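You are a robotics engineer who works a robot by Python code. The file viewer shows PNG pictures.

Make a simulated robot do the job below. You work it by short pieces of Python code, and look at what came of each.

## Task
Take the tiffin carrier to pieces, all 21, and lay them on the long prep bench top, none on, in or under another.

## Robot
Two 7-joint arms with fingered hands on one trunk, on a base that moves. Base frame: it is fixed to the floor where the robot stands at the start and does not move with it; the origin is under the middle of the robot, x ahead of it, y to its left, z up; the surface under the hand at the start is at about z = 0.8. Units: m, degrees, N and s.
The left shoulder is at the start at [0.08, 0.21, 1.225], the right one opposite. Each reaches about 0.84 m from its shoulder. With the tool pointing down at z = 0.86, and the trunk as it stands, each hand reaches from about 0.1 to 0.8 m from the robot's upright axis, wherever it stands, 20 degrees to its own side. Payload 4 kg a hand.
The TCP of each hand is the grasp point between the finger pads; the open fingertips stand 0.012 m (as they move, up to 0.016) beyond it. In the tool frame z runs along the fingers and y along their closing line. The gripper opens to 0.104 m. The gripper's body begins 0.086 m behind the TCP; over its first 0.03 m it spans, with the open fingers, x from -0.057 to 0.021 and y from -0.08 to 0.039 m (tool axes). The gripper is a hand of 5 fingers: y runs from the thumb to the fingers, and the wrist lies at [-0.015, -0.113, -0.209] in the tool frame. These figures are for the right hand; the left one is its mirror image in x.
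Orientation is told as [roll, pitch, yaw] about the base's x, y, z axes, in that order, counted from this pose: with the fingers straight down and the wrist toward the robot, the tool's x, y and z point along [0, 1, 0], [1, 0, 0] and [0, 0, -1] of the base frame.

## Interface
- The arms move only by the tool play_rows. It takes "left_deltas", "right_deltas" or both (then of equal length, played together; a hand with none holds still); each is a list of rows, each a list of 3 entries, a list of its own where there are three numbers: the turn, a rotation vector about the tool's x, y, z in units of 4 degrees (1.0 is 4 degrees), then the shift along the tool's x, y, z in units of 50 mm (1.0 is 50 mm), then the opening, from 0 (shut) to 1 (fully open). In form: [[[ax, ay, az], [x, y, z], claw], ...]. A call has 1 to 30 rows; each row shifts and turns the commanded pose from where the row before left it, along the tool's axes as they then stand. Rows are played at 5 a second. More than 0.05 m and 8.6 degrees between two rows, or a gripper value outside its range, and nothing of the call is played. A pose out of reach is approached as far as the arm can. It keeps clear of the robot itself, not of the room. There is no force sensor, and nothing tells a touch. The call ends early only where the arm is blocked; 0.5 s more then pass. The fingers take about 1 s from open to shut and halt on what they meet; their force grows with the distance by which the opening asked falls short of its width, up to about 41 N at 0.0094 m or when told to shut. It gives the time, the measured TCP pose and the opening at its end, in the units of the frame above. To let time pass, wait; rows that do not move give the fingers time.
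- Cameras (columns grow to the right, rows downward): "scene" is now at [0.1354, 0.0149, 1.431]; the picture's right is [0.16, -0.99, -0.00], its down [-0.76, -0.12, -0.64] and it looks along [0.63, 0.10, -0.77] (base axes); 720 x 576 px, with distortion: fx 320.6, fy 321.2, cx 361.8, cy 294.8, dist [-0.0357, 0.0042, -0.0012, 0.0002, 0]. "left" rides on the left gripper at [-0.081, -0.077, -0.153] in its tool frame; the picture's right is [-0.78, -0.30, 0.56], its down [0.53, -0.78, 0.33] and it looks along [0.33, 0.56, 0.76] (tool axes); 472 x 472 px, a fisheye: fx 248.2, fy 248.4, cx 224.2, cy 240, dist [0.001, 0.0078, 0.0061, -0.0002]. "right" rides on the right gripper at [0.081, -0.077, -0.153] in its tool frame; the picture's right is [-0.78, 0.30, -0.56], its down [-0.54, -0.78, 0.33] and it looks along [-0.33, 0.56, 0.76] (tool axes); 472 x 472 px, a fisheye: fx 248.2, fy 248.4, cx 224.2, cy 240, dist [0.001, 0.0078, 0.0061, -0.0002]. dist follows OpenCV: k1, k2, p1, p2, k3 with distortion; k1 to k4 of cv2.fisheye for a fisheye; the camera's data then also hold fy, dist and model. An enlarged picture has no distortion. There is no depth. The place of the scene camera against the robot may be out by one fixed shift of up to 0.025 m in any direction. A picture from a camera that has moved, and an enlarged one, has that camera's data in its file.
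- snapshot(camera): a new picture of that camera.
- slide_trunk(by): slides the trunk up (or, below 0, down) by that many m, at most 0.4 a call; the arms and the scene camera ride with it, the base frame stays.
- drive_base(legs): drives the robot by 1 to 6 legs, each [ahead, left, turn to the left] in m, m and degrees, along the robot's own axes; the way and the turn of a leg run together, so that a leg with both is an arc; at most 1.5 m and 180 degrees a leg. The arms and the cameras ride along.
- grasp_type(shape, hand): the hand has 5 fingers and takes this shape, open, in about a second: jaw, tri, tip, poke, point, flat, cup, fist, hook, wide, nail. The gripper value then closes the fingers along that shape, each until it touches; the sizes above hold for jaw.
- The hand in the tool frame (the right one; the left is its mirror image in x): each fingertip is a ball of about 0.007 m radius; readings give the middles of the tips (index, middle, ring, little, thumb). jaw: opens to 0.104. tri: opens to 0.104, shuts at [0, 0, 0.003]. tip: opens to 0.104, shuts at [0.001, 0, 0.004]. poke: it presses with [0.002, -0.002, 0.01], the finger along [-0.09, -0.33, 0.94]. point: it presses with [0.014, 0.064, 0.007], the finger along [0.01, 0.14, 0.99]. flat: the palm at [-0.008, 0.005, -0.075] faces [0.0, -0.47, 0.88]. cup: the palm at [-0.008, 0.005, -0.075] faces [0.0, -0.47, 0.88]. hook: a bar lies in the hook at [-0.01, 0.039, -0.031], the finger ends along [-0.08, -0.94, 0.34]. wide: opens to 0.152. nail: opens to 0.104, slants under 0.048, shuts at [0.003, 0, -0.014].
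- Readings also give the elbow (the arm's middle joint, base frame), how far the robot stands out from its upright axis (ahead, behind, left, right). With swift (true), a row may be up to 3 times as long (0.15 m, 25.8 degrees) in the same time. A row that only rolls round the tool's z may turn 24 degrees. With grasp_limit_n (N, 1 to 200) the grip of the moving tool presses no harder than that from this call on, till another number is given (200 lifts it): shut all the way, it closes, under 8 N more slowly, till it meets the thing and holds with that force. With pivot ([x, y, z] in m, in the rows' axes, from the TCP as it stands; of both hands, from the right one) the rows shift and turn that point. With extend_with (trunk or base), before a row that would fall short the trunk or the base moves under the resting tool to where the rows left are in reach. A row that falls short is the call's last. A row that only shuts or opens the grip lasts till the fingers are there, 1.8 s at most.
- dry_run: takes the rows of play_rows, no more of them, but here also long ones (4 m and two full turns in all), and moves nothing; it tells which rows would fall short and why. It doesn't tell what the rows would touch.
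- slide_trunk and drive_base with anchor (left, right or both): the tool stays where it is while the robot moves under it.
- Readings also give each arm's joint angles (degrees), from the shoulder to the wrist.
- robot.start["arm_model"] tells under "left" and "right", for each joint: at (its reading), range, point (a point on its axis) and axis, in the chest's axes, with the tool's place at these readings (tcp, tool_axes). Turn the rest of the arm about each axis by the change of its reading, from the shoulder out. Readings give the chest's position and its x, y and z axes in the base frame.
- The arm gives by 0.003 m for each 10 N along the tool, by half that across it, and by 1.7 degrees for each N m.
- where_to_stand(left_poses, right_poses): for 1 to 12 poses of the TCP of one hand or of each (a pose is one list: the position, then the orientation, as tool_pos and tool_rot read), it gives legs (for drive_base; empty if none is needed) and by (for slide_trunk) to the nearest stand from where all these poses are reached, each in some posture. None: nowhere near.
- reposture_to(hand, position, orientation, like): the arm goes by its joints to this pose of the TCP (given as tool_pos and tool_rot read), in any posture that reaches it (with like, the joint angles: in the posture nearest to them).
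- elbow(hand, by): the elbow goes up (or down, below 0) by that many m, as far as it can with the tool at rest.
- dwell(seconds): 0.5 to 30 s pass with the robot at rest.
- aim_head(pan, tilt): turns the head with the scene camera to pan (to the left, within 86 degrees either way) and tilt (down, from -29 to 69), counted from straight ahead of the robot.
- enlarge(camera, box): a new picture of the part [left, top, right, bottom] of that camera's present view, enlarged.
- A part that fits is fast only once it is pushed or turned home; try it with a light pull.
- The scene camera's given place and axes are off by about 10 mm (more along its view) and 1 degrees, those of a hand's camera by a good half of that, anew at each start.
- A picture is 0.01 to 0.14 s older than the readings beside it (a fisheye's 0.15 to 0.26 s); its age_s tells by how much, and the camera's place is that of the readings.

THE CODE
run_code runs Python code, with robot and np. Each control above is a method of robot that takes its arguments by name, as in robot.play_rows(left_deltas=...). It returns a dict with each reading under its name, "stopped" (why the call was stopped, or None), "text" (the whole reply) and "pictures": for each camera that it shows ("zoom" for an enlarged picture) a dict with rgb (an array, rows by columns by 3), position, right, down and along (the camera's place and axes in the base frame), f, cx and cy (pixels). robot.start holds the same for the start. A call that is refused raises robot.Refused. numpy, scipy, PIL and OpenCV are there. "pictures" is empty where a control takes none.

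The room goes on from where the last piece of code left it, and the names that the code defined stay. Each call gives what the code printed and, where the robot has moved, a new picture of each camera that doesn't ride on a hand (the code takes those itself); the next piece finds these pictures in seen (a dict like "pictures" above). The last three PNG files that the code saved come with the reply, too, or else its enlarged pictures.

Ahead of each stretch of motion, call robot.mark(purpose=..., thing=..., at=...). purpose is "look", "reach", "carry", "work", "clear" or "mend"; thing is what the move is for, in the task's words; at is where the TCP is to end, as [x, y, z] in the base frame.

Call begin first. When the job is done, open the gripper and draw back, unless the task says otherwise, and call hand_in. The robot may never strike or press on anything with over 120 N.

Request:
begin()

```text
The code runs in /workdir/runs/start0.
time_s: 0.0
left_tool_pos: [0.5128, 0.0296, 1.2189]
left_tool_rot: [0.1, 0.1, 0.2]
left_grip_width: 0.1035
left_shape: jaw
left_fingertips: [[-0.0062, 0.0582, 0.0029], [0.0113, 0.0589, 0.0041], [0.0278, 0.0604, 0.0001], [0.0427, 0.0568, -0.0189], [-0.0003, -0.0598, 0.0024]]
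left_joint angles: [9.9, 94.7, -50.1, 86.6, 52.2, -115.5, 56.6]
left_elbow: [0.3745, 0.2768, 1.237]
right_tool_pos: [0.4618, -0.3722, 1.2136]
right_tool_rot: [0.1, 0.1, 0.1]
right_grip_width: 0.1035
right_shape: jaw
right_fingertips: [[0.0058, 0.0578, 0.0027], [-0.0103, 0.0592, 0.0039], [-0.0278, 0.0589, 0.0004], [-0.0438, 0.0568, -0.0186], [0.0, -0.0585, 0.0021]]
right_joint angles: [59.2, 81.3, -29.8, 95.3, 64.5, -115.1, 13.9]
right_elbow: [0.2219, -0.4668, 1.1619]
trunk travel left (down, up): [-0.6, 0.24]
robot x, y, heading: [-0.0012, -0.0011, 0.0]
stands out: [0.588, 0.27, 0.346, 0.538]
chest position: [0.0031, -0.0017, 1.225]
chest axes: [[1.0, 0.0, -0.0028], [0.0, 1.0, 0.001], [0.0028, -0.001, 1.0]]
head pan, tilt: [9.2, 50.0]
at 0 s; pictures: scene
```

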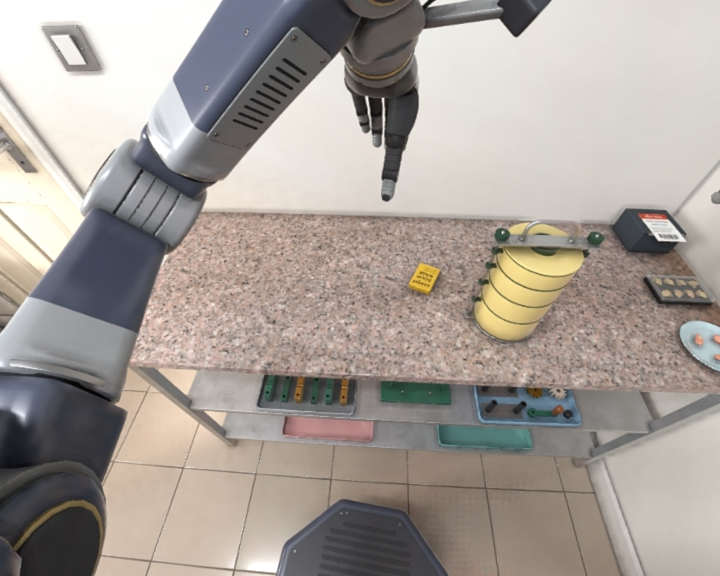

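```python
import numpy as np, cv2
from PIL import Image
print(robot.start.keys())
print(robot.start['arm_model'])
p=robot.start['pictures']['scene']
print({k:v for k,v in p.items() if k!='rgb'})
z=robot.enlarge(camera='scene',box=[460,200,620,360])
print(z['text'])
z=robot.enlarge(camera='scene',box=[485,205,605,285])
z=robot.enlarge(camera='scene',box=[460,245,560,345])
```

```text
dict_keys(['stopped', 'text', 'time_s', 'left_tool_pos', 'left_tool_rot', 'left_grip_width', 'left_shape', 'left_fingertips', 'left_joint angles', 'left_elbow', 'right_tool_pos', 'right_tool_rot', 'right_grip_width', 'right_shape', 'right_fingertips', 'right_joint angles', 'right_elbow', 'trunk travel left (down, up)', 'robot x, y, heading', 'stands out', 'chest position', 'chest axes', 'head pan, tilt', 'pictures', 'arm_model'])
{'left': {'at': [9.86, 94.7, -50.12, 86.56, 52.22, -115.48, 56.61], 'range': [[-107.0, 107.0], [-66.0, 124.0], [-147.0, 147.0], [2.0, 147.0], [-164.0, 164.0], [-115.0, 115.0], [-172.0, 172.0]], 'point': [[0.0764, 0.2113, 0.0701], [0.0766, 0.2113, 0.0001], [0.1649, 0.2266, 0.0077], [0.3695, 0.2778, 0.0126], [0.3631, 0.2012, 0.0735], [0.391, 0.0476, 0.2049], [0.4333, 0.0476, 0.1491]], 'axis': [[-0.0028, 0.001, 1.0], [0.1712, -0.9852, 0.0015], [-0.9817, -0.1707, -0.0845], [0.1738, -0.6217, -0.7637], [-0.1365, 0.7528, -0.6439], [-0.6643, -0.5518, -0.5042], [-0.6047, 0.0001, 0.7965]], 'slides': [False, False, False, False, False, False, False], 'tcp': [0.5052, 0.0325, -0.0039], 'tool_axes': [[-0.0013, 1.0, -0.0012], [1.0, 0.0013, 0.0036], [0.0036, -0.0012, -1.0]]}, 'right': {'at': [59.17, 81.25, -29.76, 95.27, 64.53, -115.08, 13.95], 'range': [[-107.0, 107.0], [-66.0, 124.0], [-147.0, 147.0], [2.0, 147.0], [-164.0, 164.0], [-115.0, 115.0], [-172.0, 172.0]], 'point': [[0.0764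, -0.2087, 0.0705], [0.0766, -0.2087, 0.0005], [0.1222, -0.2851, -0.0129], [0.2188, -0.4662, -0.0616], [0.2503, -0.4285, 0.0233], [0.3407, -0.3838, 0.2006], [0.3831, -0.3838, 0.1449]], 'axis': [[0.0028, -0.001, -1.0], [-0.8587, -0.5125, -0.0019], [0.507, -0.8489, -0.1498], [-0.7081, -0.5092, 0.4891], [0.4428, 0.2193, 0.8694], [0.192, -0.9703, 0.147], [0.6055, -0.0007, -0.7958]], 'slides': [False, False, False, False, False, False, False], 'tcp': [0.4551, -0.369, -0.0081], 'tool_axes': [[-0.0002, 1.0, -0.0011], [1.0, 0.0002, 0.0046], [0.0046, -0.0011, -1.0]]}}
{'position': array([0.1354, 0.0149, 1.431 ]), 'right': array([ 0.1596, -0.9872, -0.0015]), 'down': array([-0.7582, -0.1216, -0.6406]), 'along': array([ 0.6322,  0.1033, -0.7679]), 'f': 320.6, 'cx': 361.8, 'cy': 294.8, 'fy': 321.2, 'dist': array([-0.0357,  0.0042, -0.0012,  0.0002,  0.    ]), 'model': 'radial', 'age_s': 0.035}
3.54 times; it has an f, cx and cy of its own
at 0 s; pictures: 002_zoom.png, 003_zoom.png, 004_zoom.png
```

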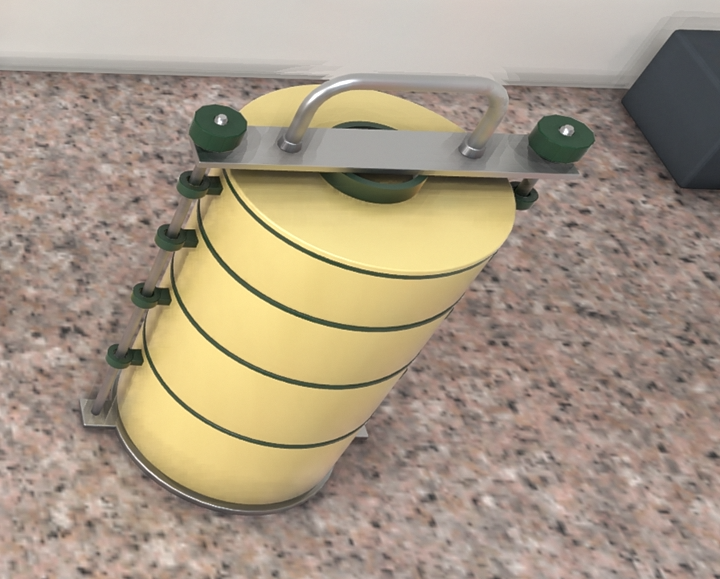

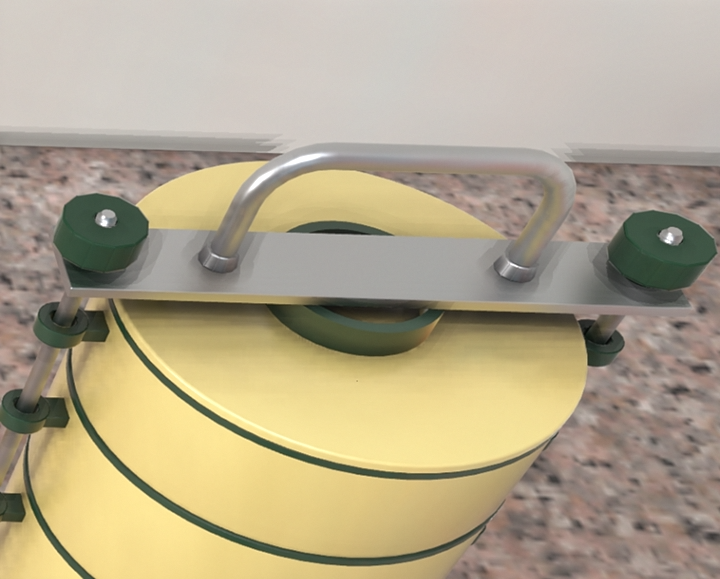

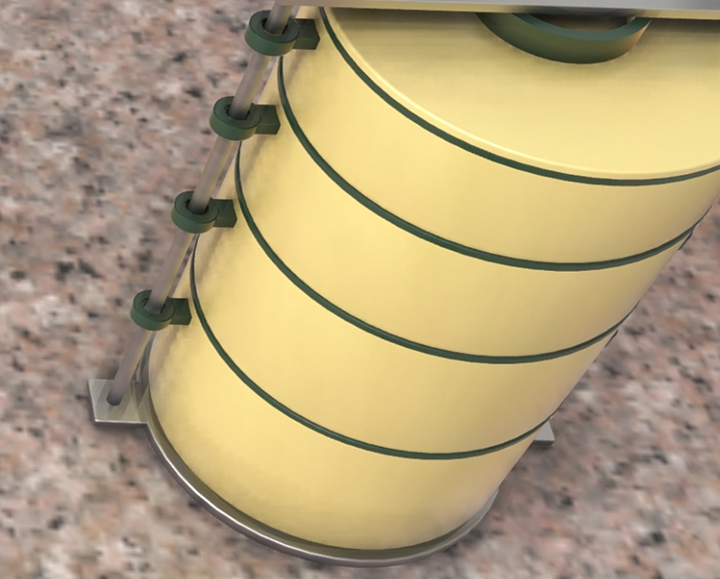

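```python
r=robot.snapshot(camera='right'); l=robot.snapshot(camera='left')
R0=r['pictures']['right']; L0=l['pictures']['left']; S0=robot.start['pictures']['scene']
for p in (R0,L0): print({k:v for k,v in p.items() if k!='rgb'})
Image.fromarray(R0['rgb']).resize((944,944),Image.LANCZOS).save('r0.png')
Image.fromarray(L0['rgb']).resize((944,944),Image.LANCZOS).save('l0.png')
Image.fromarray(S0['rgb']).resize((1440,1152),Image.LANCZOS).save('s0.png')
```

```text
{'position': array([ 0.3849, -0.2907,  1.3656]), 'right': array([ 0.2978, -0.7761,  0.5558]), 'down': array([-0.7762, -0.5358, -0.3323]), 'along': array([ 0.5557, -0.3325, -0.762 ]), 'f': 248.2, 'cx': 224.2, 'cy': 240.0, 'fy': 248.4, 'dist': array([ 0.001 ,  0.0078,  0.0061, -0.0002]), 'model': 'fisheye', 'age_s': 0.174}
{'position': array([ 0.4344, -0.0515,  1.3714]), 'right': array([-0.2966, -0.7758, -0.557 ]), 'down': array([-0.778 ,  0.5345, -0.3303]), 'along': array([ 0.5539,  0.3353, -0.762 ]), 'f': 248.2, 'cx': 224.2, 'cy': 240.0, 'fy': 248.4, 'dist': array([ 0.001 ,  0.0078,  0.0061, -0.0002]), 'model': 'fisheye', 'age_s': 0.183}
at 0 s; pictures: r0.png, l0.png, s0.png
```

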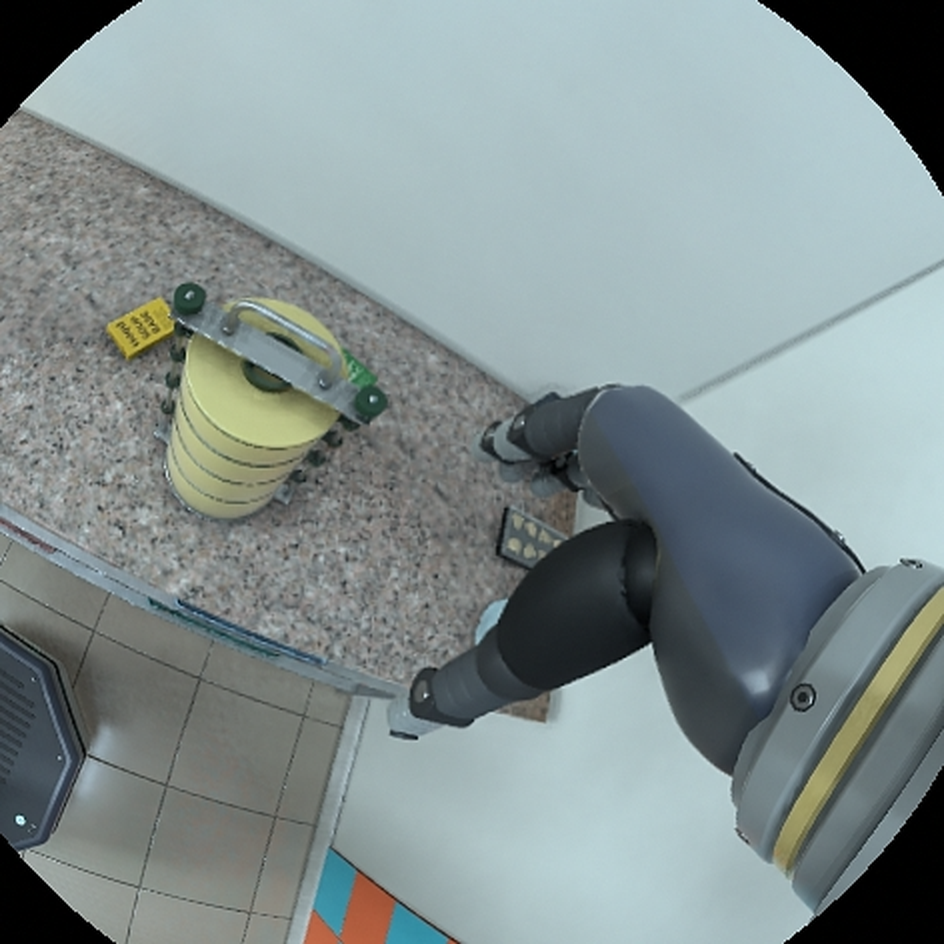

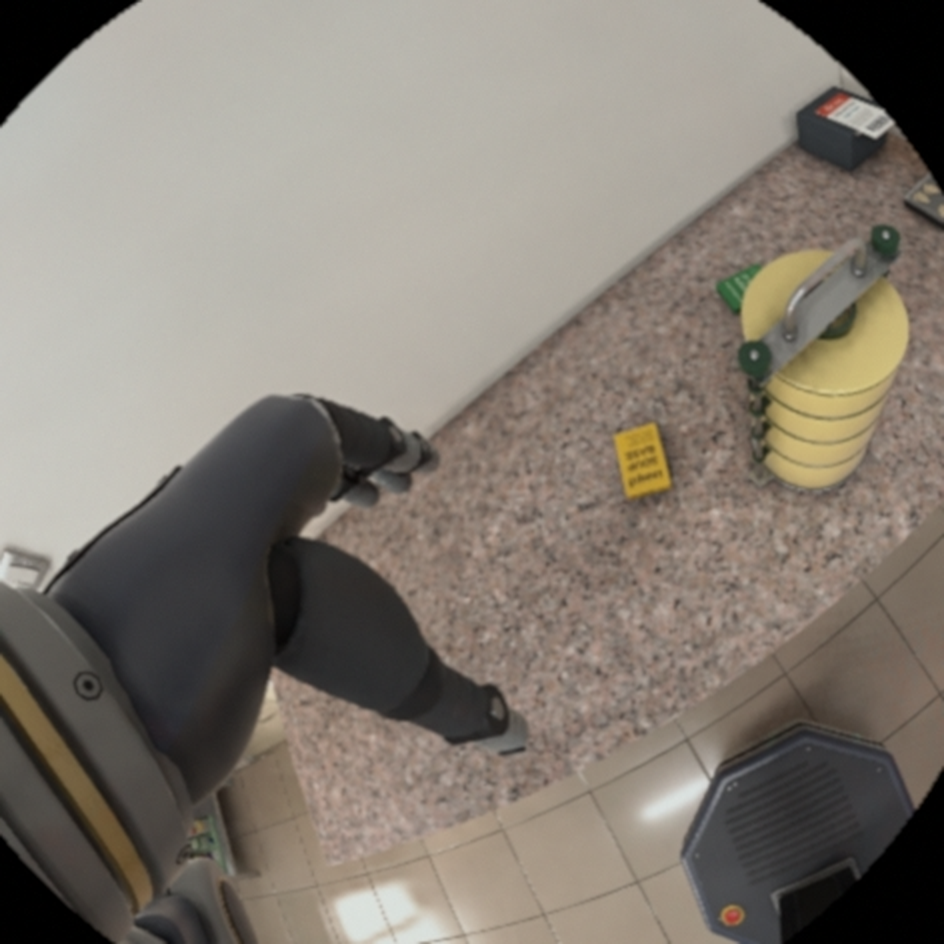

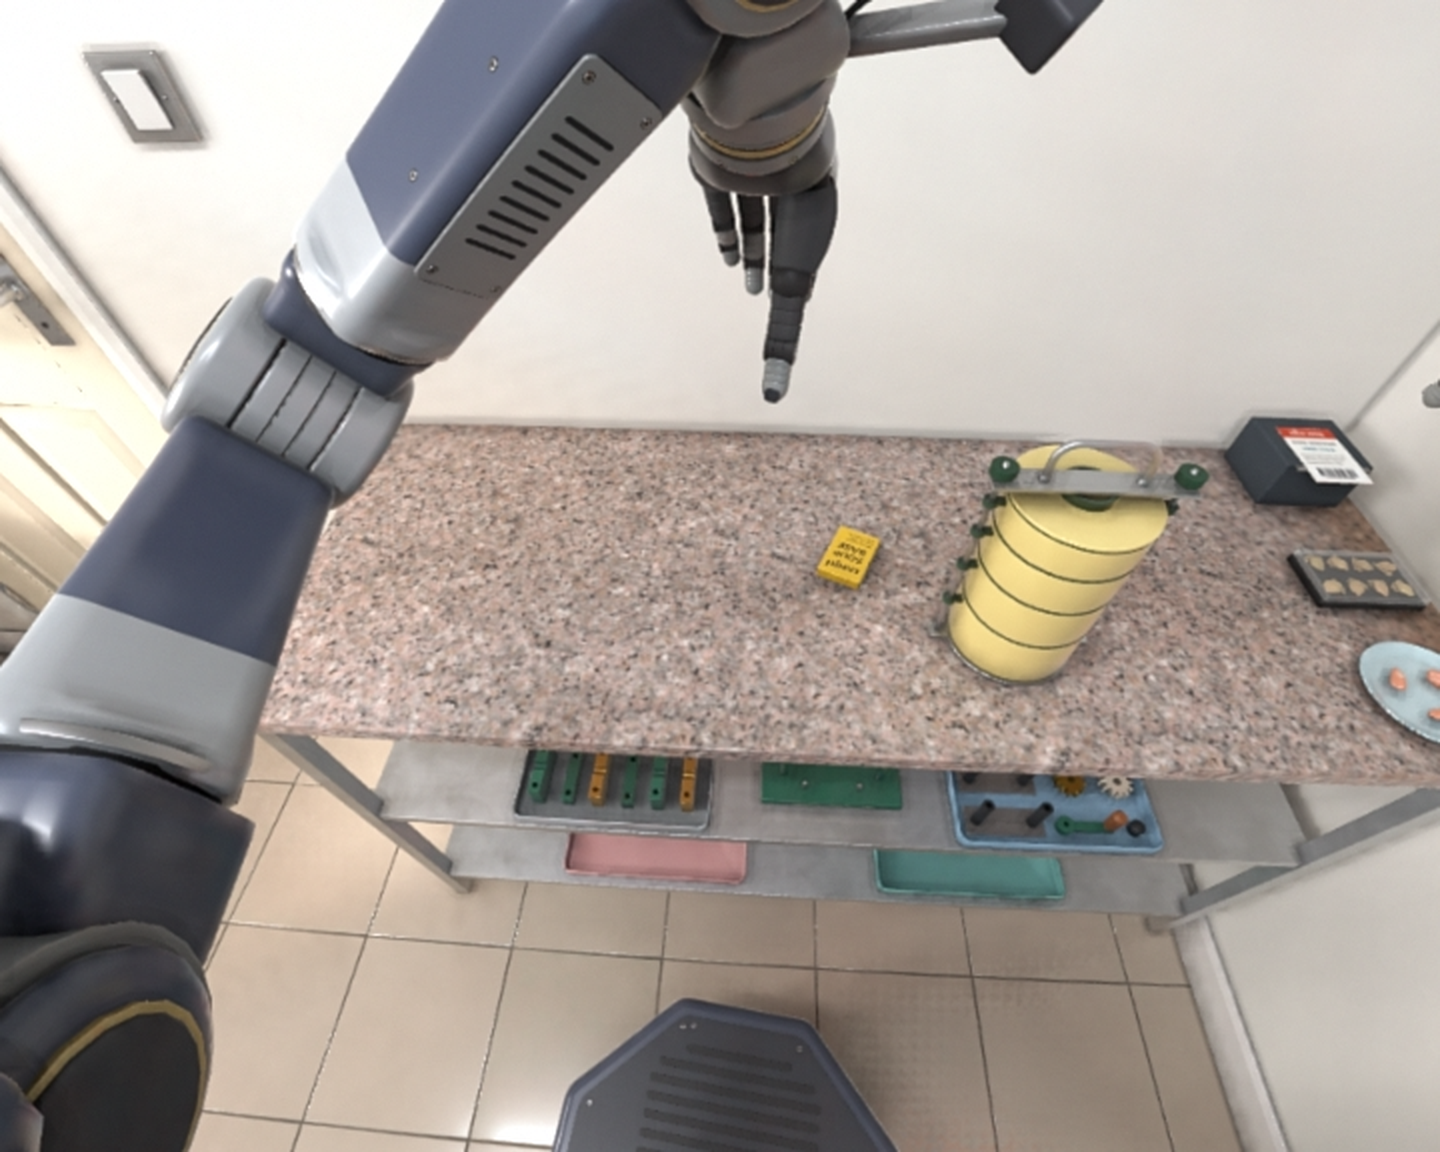

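```python
def ray(p,u,v):
    fx=p['f']; fy=p.get('fy',fx); 
    K=np.array([[fx,0,p['cx']],[0,fy,p['cy']],[0,0,1.]])
    pt=np.array([[[u,v]]],float)
    m=p.get('model')
    if m=='fisheye':
        xd=(u-p['cx'])/fx; yd=(v-p['cy'])/fy; rd=np.hypot(xd,yd); k=p['dist']; th=rd
        for _ in range(20):
            th=rd/(1+k[0]*th**2+k[1]*th**4+k[2]*th**6+k[3]*th**8)
        d=np.array([np.sin(th)*xd/max(rd,1e-9),np.sin(th)*yd/max(rd,1e-9),np.cos(th)])
    elif m=='radial' and p.get('dist') is not None:
        n=cv2.undistortPoints(pt,K,np.array(p['dist'],float))[0,0]; d=np.array([n[0],n[1],1])
    else:
        d=np.array([(u-p['cx'])/fx,(v-p['cy'])/fy,1])
    w=d[0]*np.array(p['right'])+d[1]*np.array(p['down'])+d[2]*np.array(p['along'])
    return np.array(p['position'],float), w/np.linalg.norm(w)
def proj(p,X):
    X=np.atleast_2d(np.array(X,float))-np.array(p['position'])
    c=np.stack([X@np.array(p['right']),X@np.array(p['down']),X@np.array(p['along'])],1)
    fx=p['f']; fy=p.get('fy',fx); m=p.get('model')
    if m=='fisheye':
        r=np.hypot(c[:,0],c[:,1]); th=np.arctan2(r,c[:,2]); k=p['dist']
        rd=th*(1+k[0]*th**2+k[1]*th**4+k[2]*th**6+k[3]*th**8)
        x=rd*c[:,0]/np.maximum(r,1e-9); y=rd*c[:,1]/np.maximum(r,1e-9)
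    else:
        x=c[:,0]/c[:,2]; y=c[:,1]/c[:,2]
        if m=='radial' and p.get('dist') is not None:
            k1,k2,p1,p2,k3=p['dist']; r2=x*x+y*y; s=1+k1*r2+k2*r2**2+k3*r2**3
            x,y=x*s+2*p1*x*y+p2*(r2+2*x*x), y*s+p1*(r2+2*y*y)+2*p2*x*y
    return np.stack([fx*x+p['cx'],fy*y+p['cy']],1)
def onz(p,u,v,z):
    o,d=ray(p,u,v); return o+d*(z-o[2])/d[2]
def tri(obs):
    A=np.zeros((3,3)); b=np.zeros(3); rs=[ray(*o) for o in obs]
    for o,d in rs:
        M=np.eye(3)-np.outer(d,d); A+=M; b+=M@o
    X=np.linalg.solve(A,b)
    return X,[round(float(np.linalg.norm(np.cross(X-o,d))),4) for o,d in rs]
def zoom(cam,box):
    z=robot.enlarge(camera=cam,box=[int(b) for b in box])
    return z['pictures']['zoom']
def info(p): return {k:v for k,v in p.items() if k!='rgb'}
np.set_printoptions(precision=4,suppress=True)
ZS=zoom('scene',[460,200,620,360]); ZR=zoom('right',[65,130,205,270]); ZL=zoom('left',[335,105,472,255])
for p in (ZS,ZR,ZL): print(info(p),p['rgb'].shape)
```

```text
{'position': array([0.1354, 0.0149, 1.431 ]), 'right': array([ 0.1596, -0.9872, -0.0015]), 'down': array([-0.7582, -0.1216, -0.6406]), 'along': array([ 0.6322,  0.1033, -0.7679]), 'f': 1134.1, 'cx': -282.0, 'cy': 341.7, 'age_s': 0.035} (579, 720, 3)
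{'position': array([ 0.3849, -0.2907,  1.3656]), 'right': array([ 0.2978, -0.7761,  0.5558]), 'down': array([-0.7762, -0.5358, -0.3323]), 'along': array([ 0.5557, -0.3325, -0.762 ]), 'f': 647.1, 'cx': 522.2, 'cy': 370.4, 'age_s': 0.174} (472, 472, 3)
{'position': array([ 0.4344, -0.0515,  1.3714]), 'right': array([-0.2966, -0.7758, -0.557 ]), 'down': array([-0.778 ,  0.5345, -0.3303]), 'along': array([ 0.5539,  0.3353, -0.762 ]), 'f': 365.6, 'cx': -175.3, 'cy': 395.3, 'age_s': 0.183} (472, 472, 3)
at 0 s; pictures: 007_zoom.png, 008_zoom.png, 009_zoom.png
```

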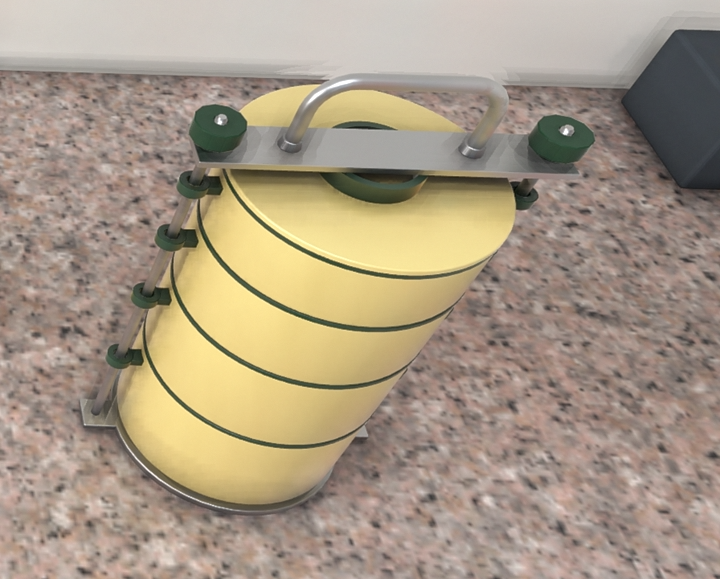

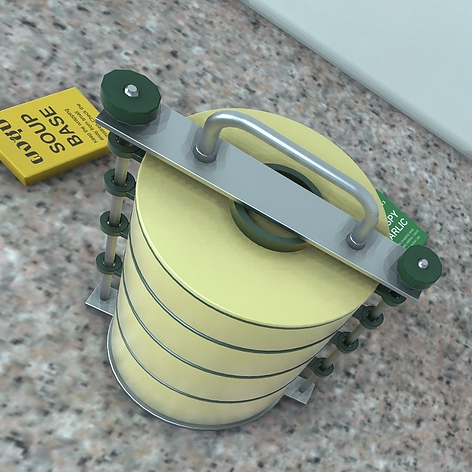

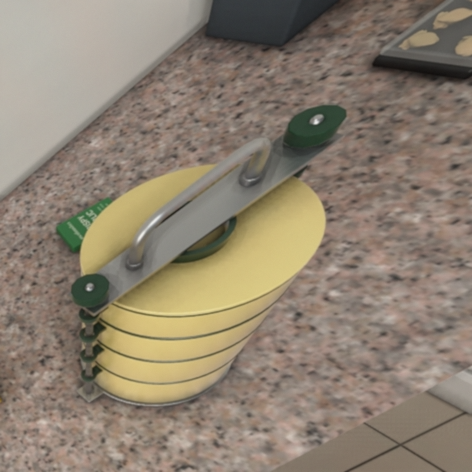

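```python
pts={'tipL':[(ZS,221,119),(ZR,131,90),(ZL,89.5,287.5)],
'tipR':[(ZS,566.5,130),(ZR,424,264),(ZL,317,120)],
'footL':[(ZS,290,146),(ZR,204,154),(ZL,134,262)],
'footR':[(ZS,473,151),(ZR,356,242),(ZL,251,177)],
'rodbaseL':[(ZS,98,412),(ZR,105,298)],
'barcornerL':[(ZS,197,163),(ZR,96,119),(ZL,97,314)],
'barcornerR':[(ZS,579,172),(ZR,418,299)],
'tabLcorner':[(ZS,83,424),(ZR,85,303),(ZL,90,402)],
}
for k,o in pts.items():
    print(k,*tri(o))
    if len(o)==3:
        print('   SR',tri(o[:2])[0],'RL',tri(o[1:])[0],'SL',tri([o[0],o[2]])[0])
a=zoom('scene',[490,220,520,250]); b=zoom('right',[80,135,115,170]); c=zoom('right',[168,183,203,218])
```

```text
tipL [ 0.6106 -0.1661  1.0615] [0.0104, 0.007, 0.01]
   SR [ 0.6227 -0.1669  1.0563] RL [ 0.6115 -0.1692  1.0518] SL [ 0.5819 -0.1495  1.0944]
tipR [ 0.6264 -0.3313  1.0636] [0.0099, 0.0076, 0.0106]
   SR [ 0.6396 -0.3372  1.0581] RL [ 0.6297 -0.3387  1.0512] SL [ 0.5987 -0.3007  1.0924]
footL [ 0.6154 -0.2054  1.0464] [0.0095, 0.0064, 0.0087]
   SR [ 0.6261 -0.207   1.0414] RL [ 0.6164 -0.209   1.037 ] SL [ 0.5896 -0.1871  1.0768]
footR [ 0.6234 -0.2941  1.0485] [0.0093, 0.0067, 0.0092]
   SR [ 0.6344 -0.2981  1.0437] RL [ 0.6259 -0.2998  1.0371] SL [ 0.5976 -0.2685  1.0773]
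rodbaseL [ 0.6229 -0.1693  0.8062] [0.0059, 0.0059]
barcornerL [ 0.5949 -0.1596  1.0457] [0.011, 0.0074, 0.0101]
   SR [ 0.6084 -0.1595  1.0382] RL [ 0.5943 -0.1634  1.0377] SL [ 0.569  -0.1443  1.078 ]
barcornerR [ 0.625  -0.3463  1.0447] [0.0061, 0.0061]
tabLcorner [ 0.5996 -0.1584  0.8153] [0.0103, 0.0091, 0.0113]
   SR [ 0.6129 -0.1601  0.8029] RL [ 0.6018 -0.1611  0.7954] SL [ 0.5766 -0.1443  0.8588]
at 0 s; pictures: 010_zoom.png, 011_zoom.png, 012_zoom.png
```

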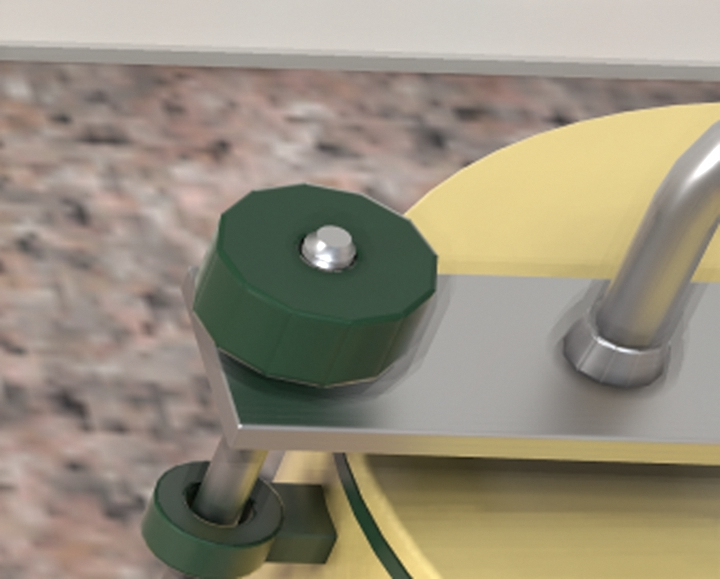

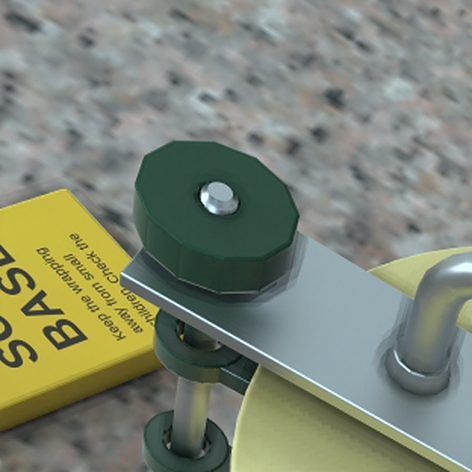

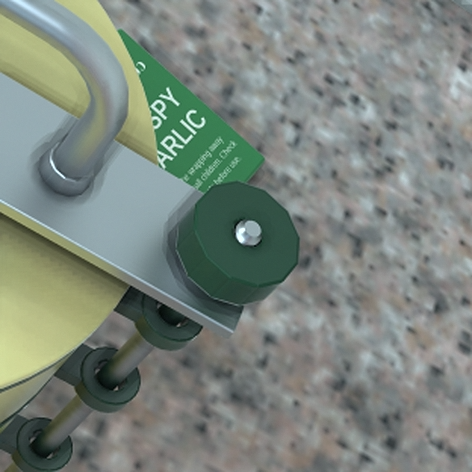

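```python
def topview(p,x0,x1,y0,y1,z,res=0.001,grid=0.1):
    xs=np.arange(x1,x0,-res); ys=np.arange(y1,y0,-res)
    Y,X=np.meshgrid(ys,xs)
    P=np.stack([X.ravel(),Y.ravel(),np.full(X.size,z)],1)
    uv=proj(p,P).astype(np.float32)
    bad=((P-p['position'])@np.array(p['along']))<0.02
    uv[bad]=-10
    im=cv2.remap(np.ascontiguousarray(p['rgb']),uv[:,0].reshape(X.shape),uv[:,1].reshape(X.shape),cv2.INTER_CUBIC)
    if grid:
        for x in np.arange(np.ceil(x0/grid)*grid,x1,grid):
            r=int(round((x1-x)/res)); cv2.line(im,(0,r),(im.shape[1],r),(0,0,255),1); cv2.putText(im,'%.2f'%x,(2,r-2),0,0.45,(0,0,160),1)
        for y in np.arange(np.ceil(y0/grid)*grid,y1,grid):
            c=int(round((y1-y)/res)); cv2.line(im,(c,0),(c,im.shape[0]),(0,0,255),1); cv2.putText(im,'%.2f'%y,(c+2,12),0,0.45,(0,0,160),1)
    return im
def save(im,n): Image.fromarray(im).save(n)
save(topview(S0,0.3,1.1,-1.1,1.0,0.8,0.0015),'t_s.png')
save(topview(R0,0.3,1.1,-1.1,1.0,0.8,0.0015),'t_r.png')
save(topview(L0,0.3,1.1,-1.1,1.0,0.8,0.0015),'t_l.png')
```

```text
at 0 s; pictures: t_s.png, t_r.png, t_l.png
```

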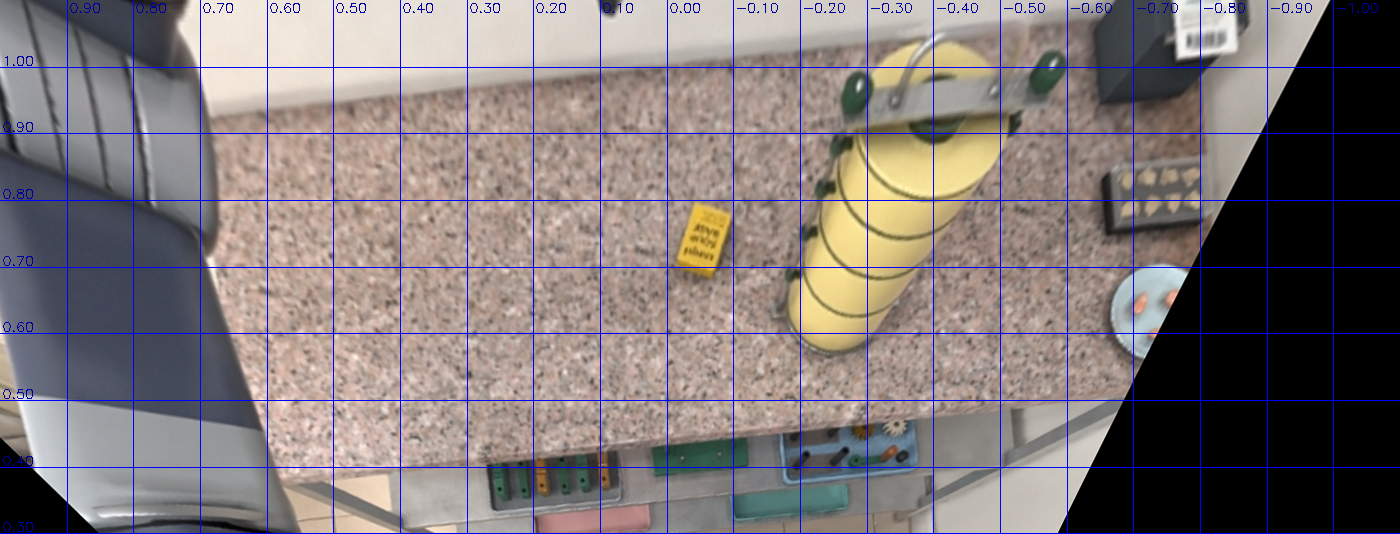

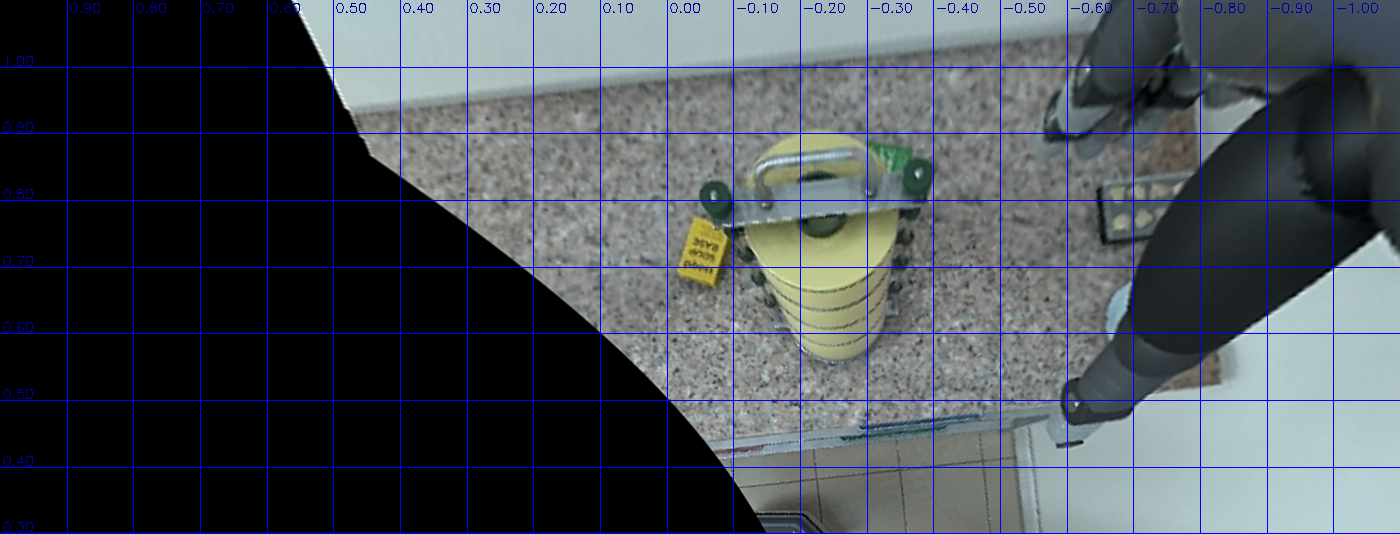

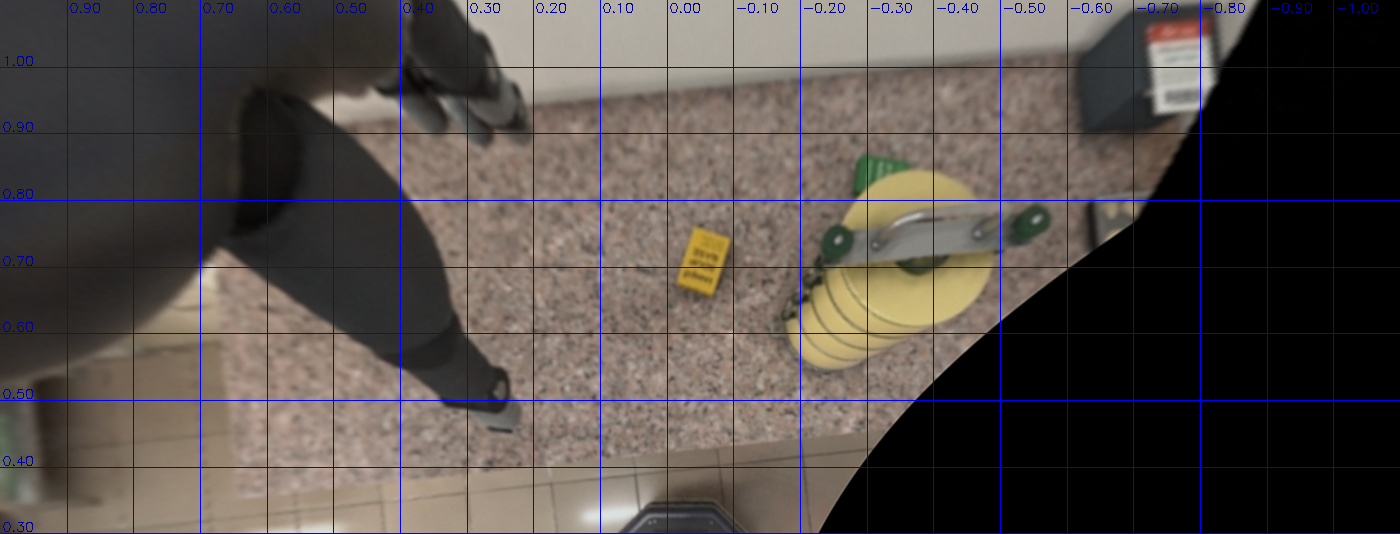

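```python
from scipy.spatial.transform import Rotation as Rot
R_0=np.array([[0,1,0],[1,0,0],[0,0,-1.]]).T
def rpy2R(rpy): return Rot.from_euler('xyz',rpy,degrees=True).as_matrix()@R_0
def R2rpy(R): return Rot.from_matrix(R@R_0.T).as_euler('xyz',degrees=True)
ST=dict(robot.start)
def pose(h,st=None):
    st=st or ST
    return np.array(st[h+'_tool_pos'],float), rpy2R(st[h+'_tool_rot'])
def tips(h,st=None):
    st=st or ST
    p,R=pose(h,st); return p+np.array(st[h+'_fingertips'])@R.T
def mark_pts(p,X,rad=0.007,col=(255,0,0),im=None):
    im=np.ascontiguousarray(p['rgb']).copy() if im is None else im
    for x in np.atleast_2d(X):
        uv=proj(p,x)[0]; d=(x-p['position'])@np.array(p['along'])
        if np.all(np.abs(uv)<5000): cv2.circle(im,(int(round(uv[0]*16)),int(round(uv[1]*16))),int(16*max(1,p['f']*rad/d)),col,1,cv2.LINE_AA,4)
    return im
print(proj(S0,tips('left')),proj(R0,tips('right')),proj(L0,tips('left')),proj(S0,tips('right')))
a=zoom('scene',[330,95,450,215]); save(mark_pts(a,tips('left')),'a.png')
b=zoom('right',[170,180,370,380]); save(mark_pts(b,tips('right')),'b.png')
c=zoom('left',[110,190,310,390]); save(mark_pts(c,tips('left')),'c.png')
CAL0=(a,b,c)
```

```text
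[[406.0149 154.7872]
 [393.4048 154.3942]
 [381.9097 150.1836]
 [371.2733 136.7948]
 [394.053  202.9096]] [[238.6831 225.6682]
 [251.6359 234.8597]
 [267.733  244.0484]
 [293.8641 248.465 ]
 [199.4341 359.0411]] [[210.4656 223.3095]
 [196.6075 233.9618]
 [180.619  240.8902]
 [155.6949 245.8794]
 [250.9655 357.4928]] [[722.9104 208.4463]
 [735.1264 210.0254]
 [752.7835 209.2964]
 [783.1006 198.0003]
 [794.7189 278.2222]]
at 0 s; pictures: a.png, b.png, c.png
```

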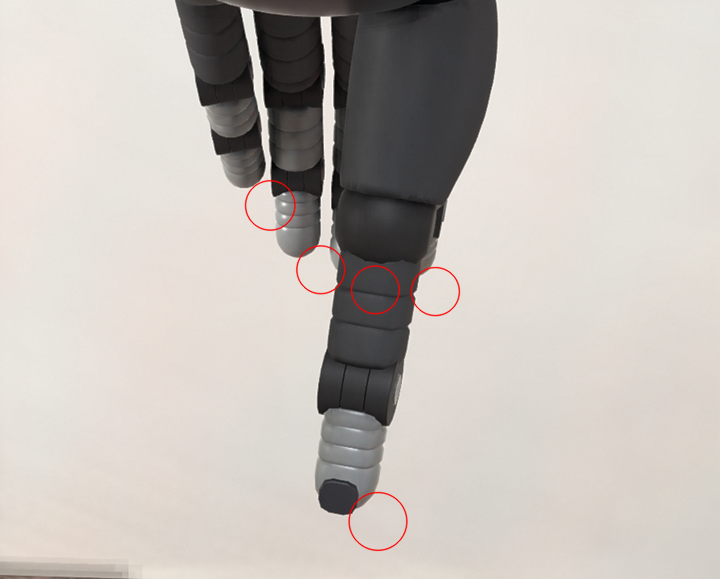

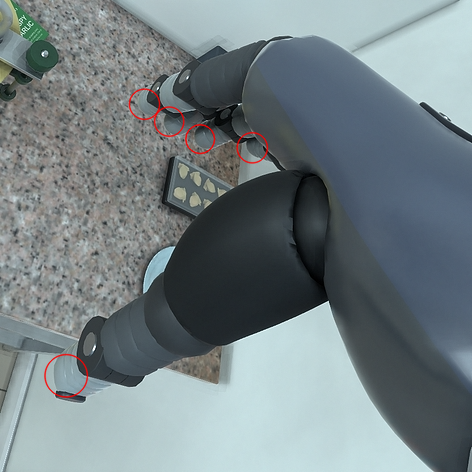

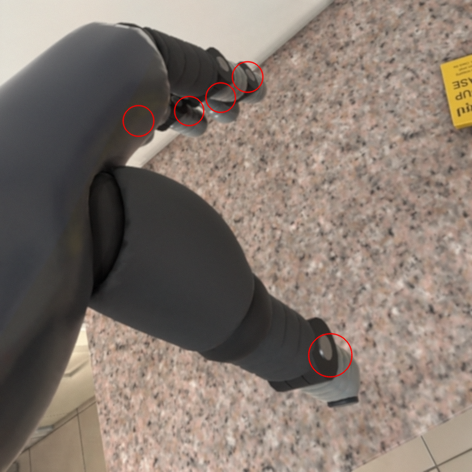

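```python
b1=zoom('right',[220,200,300,280]); b2=zoom('right',[170,320,250,400]); c1=zoom('left',[155,195,235,275]); c2=zoom('left',[215,325,295,405])
def gridim(im,step=50):
    im=im.copy()
    for x in range(0,im.shape[1],step):
        cv2.line(im,(x,0),(x,6),(255,255,0),1); cv2.putText(im,str(x),(x+1,16),0,0.35,(255,255,0),1)
    for y in range(0,im.shape[0],step):
        cv2.line(im,(0,y),(6,y),(255,255,0),1); cv2.putText(im,str(y),(8,y+4),0,0.35,(255,255,0),1)
    return im
save(np.hstack([gridim(mark_pts(b1,tips('right'))),gridim(mark_pts(b2,tips('right')))]),'a.png')
save(np.hstack([gridim(mark_pts(c1,tips('left'))),gridim(mark_pts(c2,tips('left')))]),'b.png')
print(proj(b1,tips('right')),proj(b2,tips('right')),proj(c1,tips('left')),proj(c2,tips('left')))
```

```text
[[ 106.08    154.3463]
 [ 180.0632  206.5276]
 [ 273.3386  258.9966]
 [ 429.8882  285.1168]
 [-129.1327  969.8213]] [[ 375.6851 -430.9624]
 [ 433.4179 -390.2427]
 [ 506.2053 -349.2985]
 [ 628.3687 -328.9157]
 [ 192.1371  205.393 ]] [[331.1129 170.4177]
 [251.7368 231.1037]
 [158.8208 270.7161]
 [  9.2618 299.9222]
 [574.929  991.2008]] [[  19.1837 -443.9683]
 [ -39.6658 -398.9756]
 [-108.5539 -369.6069]
 [-219.4371 -347.9534]
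 [ 199.9493  164.5614]]
at 0 s; pictures: a.png, b.png
```

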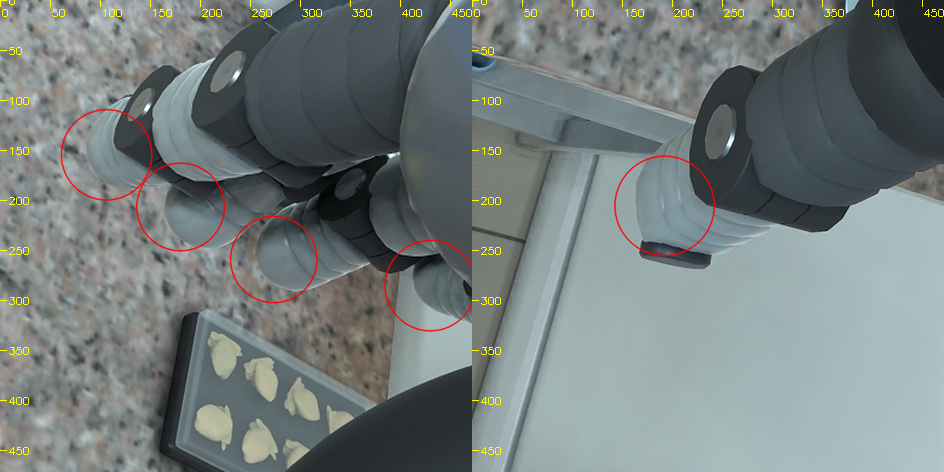

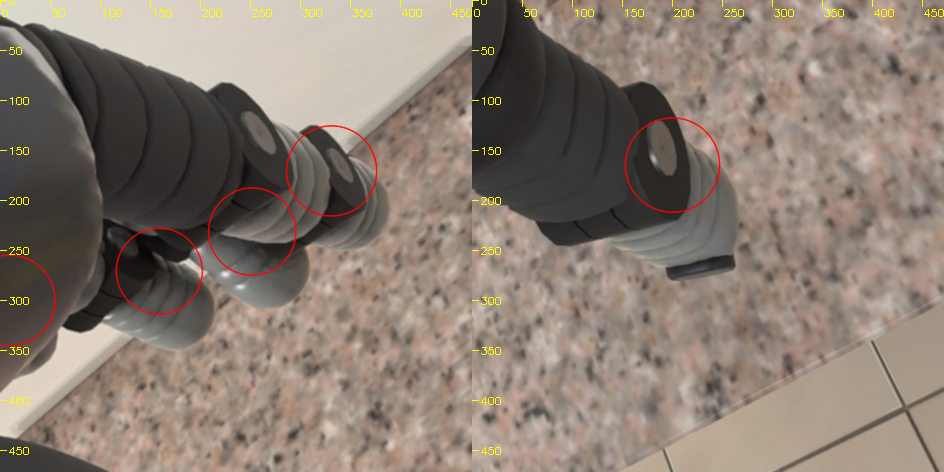

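```python
from scipy.optimize import least_squares
CORR={'scene':np.zeros(6),'left':np.zeros(6),'right':np.zeros(6)}
def fix(p,cam,c=None):
    c=CORR[cam] if c is None else c
    A=np.stack([p['right'],p['down'],p['along']],1).astype(float)
    U,_,Vt=np.linalg.svd(A); A=U@Vt
    B=A@Rot.from_rotvec(c[:3]).as_matrix()
    q=dict(p); q['position']=np.array(p['position'])+A@c[3:6]; q['right'],q['down'],q['along']=B[:,0],B[:,1],B[:,2]
    return q
def camrays(p,uv):
    # unit rays in camera axes
    q=dict(p); q['position']=np.zeros(3); q['right'],q['down'],q['along']=np.eye(3)
    return np.array([ray(q,u,v)[1] for u,v in uv])
def gray(im): return cv2.cvtColor(im,cv2.COLOR_RGB2GRAY).astype(np.float32)
def bench_ok(x,y): return (x>0.45-0.1*y)&(x<0.95-0.1*y)&(y<0.6)&(y>-0.62)
def match(pa,ca,pb,cb,z=0.8,srch=0.04,half=0.025,step=0.04,res=0.001,thr=0.6,box=(0.35,1.1,-0.7,0.7)):
    x0,x1,y0,y1=box
    fa,fb=fix(pa,ca),fix(pb,cb)
    A=gray(topview(fa,x0,x1,y0,y1,z,res,0)); B=gray(topview(fb,x0,x1,y0,y1,z,res,0))
    hp=lambda I: cv2.GaussianBlur(I,(0,0),0.002/res)-cv2.GaussianBlur(I,(0,0),0.012/res)
    A2,B2=hp(A),hp(B); h=int(half/res); s=int(srch/res); out=[]
    for x in np.arange(x0,x1,step):
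        for y in np.arange(y0,y1,step):
            if not bench_ok(x,y): continue
            r=int(round((x1-x)/res)); c=int(round((y1-y)/res))
            if r-h-s<0 or c-h-s<0 or r+h+s>=A.shape[0] or c+h+s>=A.shape[1]: continue
            if A[r-h:r+h+1,c-h:c+h+1].min()<8: continue
            T=A2[r-h:r+h+1,c-h:c+h+1]
            if T.std()<2 or T.std()>18: continue
            M=cv2.matchTemplate(B2[r-h-s:r+h+s+1,c-h-s:c+h+s+1],T,cv2.TM_CCOEFF_NORMED)
            _,mx,_,(j,i)=cv2.minMaxLoc(M)
            if mx<thr or i in(0,2*s) or j in (0,2*s): continue
            di=0.5*(M[i-1,j]-M[i+1,j])/(M[i-1,j]-2*mx+M[i+1,j]); dj=0.5*(M[i,j-1]-M[i,j+1])/(M[i,j-1]-2*mx+M[i,j+1])
            Pa=np.array([x1-r*res,y1-c*res,z]); Pb=Pa-np.array([(i+di-s)*res,(j+dj-s)*res,0])
            out.append((*proj(fa,Pa)[0],*proj(fb,Pb)[0],*Pa[:2],*(Pb-Pa)[:2],mx))
    return np.array(out)
MATCH=[]; KNOWN=[]; TIE=[]
def geo(p): return {k:v for k,v in p.items() if k!='rgb'}
def addmatch(pa,ca,pb,cb,**kw):
    m=match(pa,ca,pb,cb,**kw)
    if len(m)<5: print('few',len(m)); return m
    d=m[:,6:8]; X=np.c_[np.ones(len(m)),m[:,4:6]]
    ok=np.linalg.norm(d-np.median(d,0),axis=1)<0.02
    for _ in range(4):
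        co=np.linalg.lstsq(X[ok],d[ok],rcond=None)[0]; e=np.linalg.norm(d-X@co,axis=1); ok=e<max(0.0015,2.5*np.median(e[ok]))
    m=m[ok]; print(ca,cb,len(m),np.median(m[:,6:8],0))
    MATCH.append((geo(pa),ca,camrays(pa,m[:,0:2]),geo(pb),cb,camrays(pb,m[:,2:4])))
    return m
addmatch(S0,'scene',R0,'right',srch=0.05); addmatch(S0,'scene',L0,'left',srch=0.06); addmatch(R0,'right',L0,'left')
tl,tr=tips('left'),tips('right')
def addknown(p,cam,X,uv,sig=0.0008): KNOWN.append((geo(p),cam,np.array(X),camrays(p,[uv])[0],sig))
for i,uv in ((0,(128,144)),(1,(204,208)),(2,(295,252))): addknown(b1,'right',tr[i],uv)
addknown(b2,'right',tr[4],(211,205))
for i,uv in ((0,(348,208)),(1,(268,266)),(2,(174,309))): addknown(c1,'left',tl[i],uv)
addknown(c2,'left',tl[4],(217,222))
for i,uv in ((2,(297,234)),(3,(244,167)),(4,(347,482))): addknown(CAL0[0],'scene',tl[i],uv,0.001)
camof={id(ZS):'scene',id(ZR):'right',id(ZL):'left'}
def addtie(obs): TIE.append([(geo(p),c,camrays(p,[(u,v)])[0]) for p,c,u,v in obs])
for k in ('tipL','tipR','footL','footR','barcornerL','tabLcorner'):
    addtie([(p,camof[id(p)],u,v) for p,u,v in pts[k]])
def axes(q): return np.stack([q['right'],q['down'],q['along']],1)
ZB=0.8
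def solve(verbose=True):
    global ZB
    names=['scene','left','right']
    def res(x):
        C={n:x[6*i:6*i+6] for i,n in enumerate(names)}; zb=x[18]; r=[]
        r+=list(C['scene']/np.array([.012,.012,.012,.015,.015,.015]))
        for n in ('left','right'): r+=list(C[n]/np.array([.007,.007,.007,.004,.004,.004]))
        r.append((zb-0.8)/0.02)
        for pa,ca,ra,pb,cb,rb in MATCH:
            P=[]
            for p,c,rr in ((pa,ca,ra),(pb,cb,rb)):
                q=fix(p,c,C[c]); d=rr@axes(q).T; P.append(q['position']+d*((zb-q['position'][2])/d[:,2])[:,None])
            r+=list(((P[0]-P[1])[:,:2]/(0.001*max(1,np.sqrt(len(ra)/15)))).ravel())
        for p,c,X,rr,sig in KNOWN:
            q=fix(p,c,C[c]); r+=list(np.cross(X-q['position'],axes(q)@rr)/sig)
        for t in TIE:
            rs=[]
            for p,c,rr in t:
                q=fix(p,c,C[c]); rs.append((q['position'],axes(q)@rr))
            A=sum(np.eye(3)-np.outer(d,d) for o,d in rs); b=sum((np.eye(3)-np.outer(d,d))@o for o,d in rs); X=np.linalg.solve(A,b)
            for o,d in rs: r+=list(np.cross(X-o,d)/0.0008)
        return np.array(r)
    x0=np.r_[CORR['scene'],CORR['left'],CORR['right'],ZB]
    s=least_squares(res,x0,loss='soft_l1',x_scale=0.01)
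    for i,n in enumerate(names): CORR[n]=s.x[6*i:6*i+6]
    ZB=s.x[18]
    sd=np.sqrt(np.diag(np.linalg.inv(s.jac.T@s.jac)))
    if verbose:
        for i,n in enumerate(names): print(n,np.degrees(CORR[n][:3]),CORR[n][3:],'sd',np.degrees(sd[6*i:6*i+3]),sd[6*i+3:6*i+6])
        print('zb',ZB,sd[18],'rms',np.sqrt(np.mean(s.fun**2)))
solve()
for k,o in pts.items(): print(k,*tri([(fix(p,camof[id(p)]),u,v) for p,u,v in o]))
```

```text
scene right 147 [-0.0143 -0.0055]
scene left 134 [-0.0277 -0.0021]
right left 99 [-0.0132  0.0062]
scene [-0.6299 -0.7901  0.0509] [ 0.0127  0.0061 -0.0027] sd [0.1355 0.1622 0.1029] [0.0015 0.0014 0.0013]
left [ 0.0932  0.1468 -0.3044] [-0.0033 -0.0059  0.003 ] sd [0.1707 0.1655 0.123 ] [0.0008 0.0008 0.001 ]
right [-0.2409 -0.3894  0.0535] [-0.0019 -0.0004 -0.0002] sd [0.1599 0.1612 0.1023] [0.0008 0.0008 0.0012]
zb 0.7979672408128339 0.002534334665788572 rms 0.2204699240641491
tipL [ 0.6129 -0.168   1.0548] [0.0006, 0.0004, 0.0009]
tipR [ 0.6325 -0.3368  1.0527] [0.0008, 0.0005, 0.0009]
footL [ 0.6182 -0.2077  1.0388] [0.0005, 0.0007, 0.0009]
footR [ 0.6282 -0.2983  1.0386] [0.0004, 0.0006, 0.0006]
rodbaseL [ 0.6141 -0.1687  0.8025] [0.0003, 0.0003]
barcornerL [ 0.597  -0.1614  1.0388] [0.0013, 0.0007, 0.0013]
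barcornerR [ 0.6189 -0.3465  1.0388] [0.0005, 0.0005]
tabLcorner [ 0.6023 -0.1598  0.8015] [0.0011, 0.0008, 0.0011]
at 0 s; pictures: none, as the robot has not moved
```

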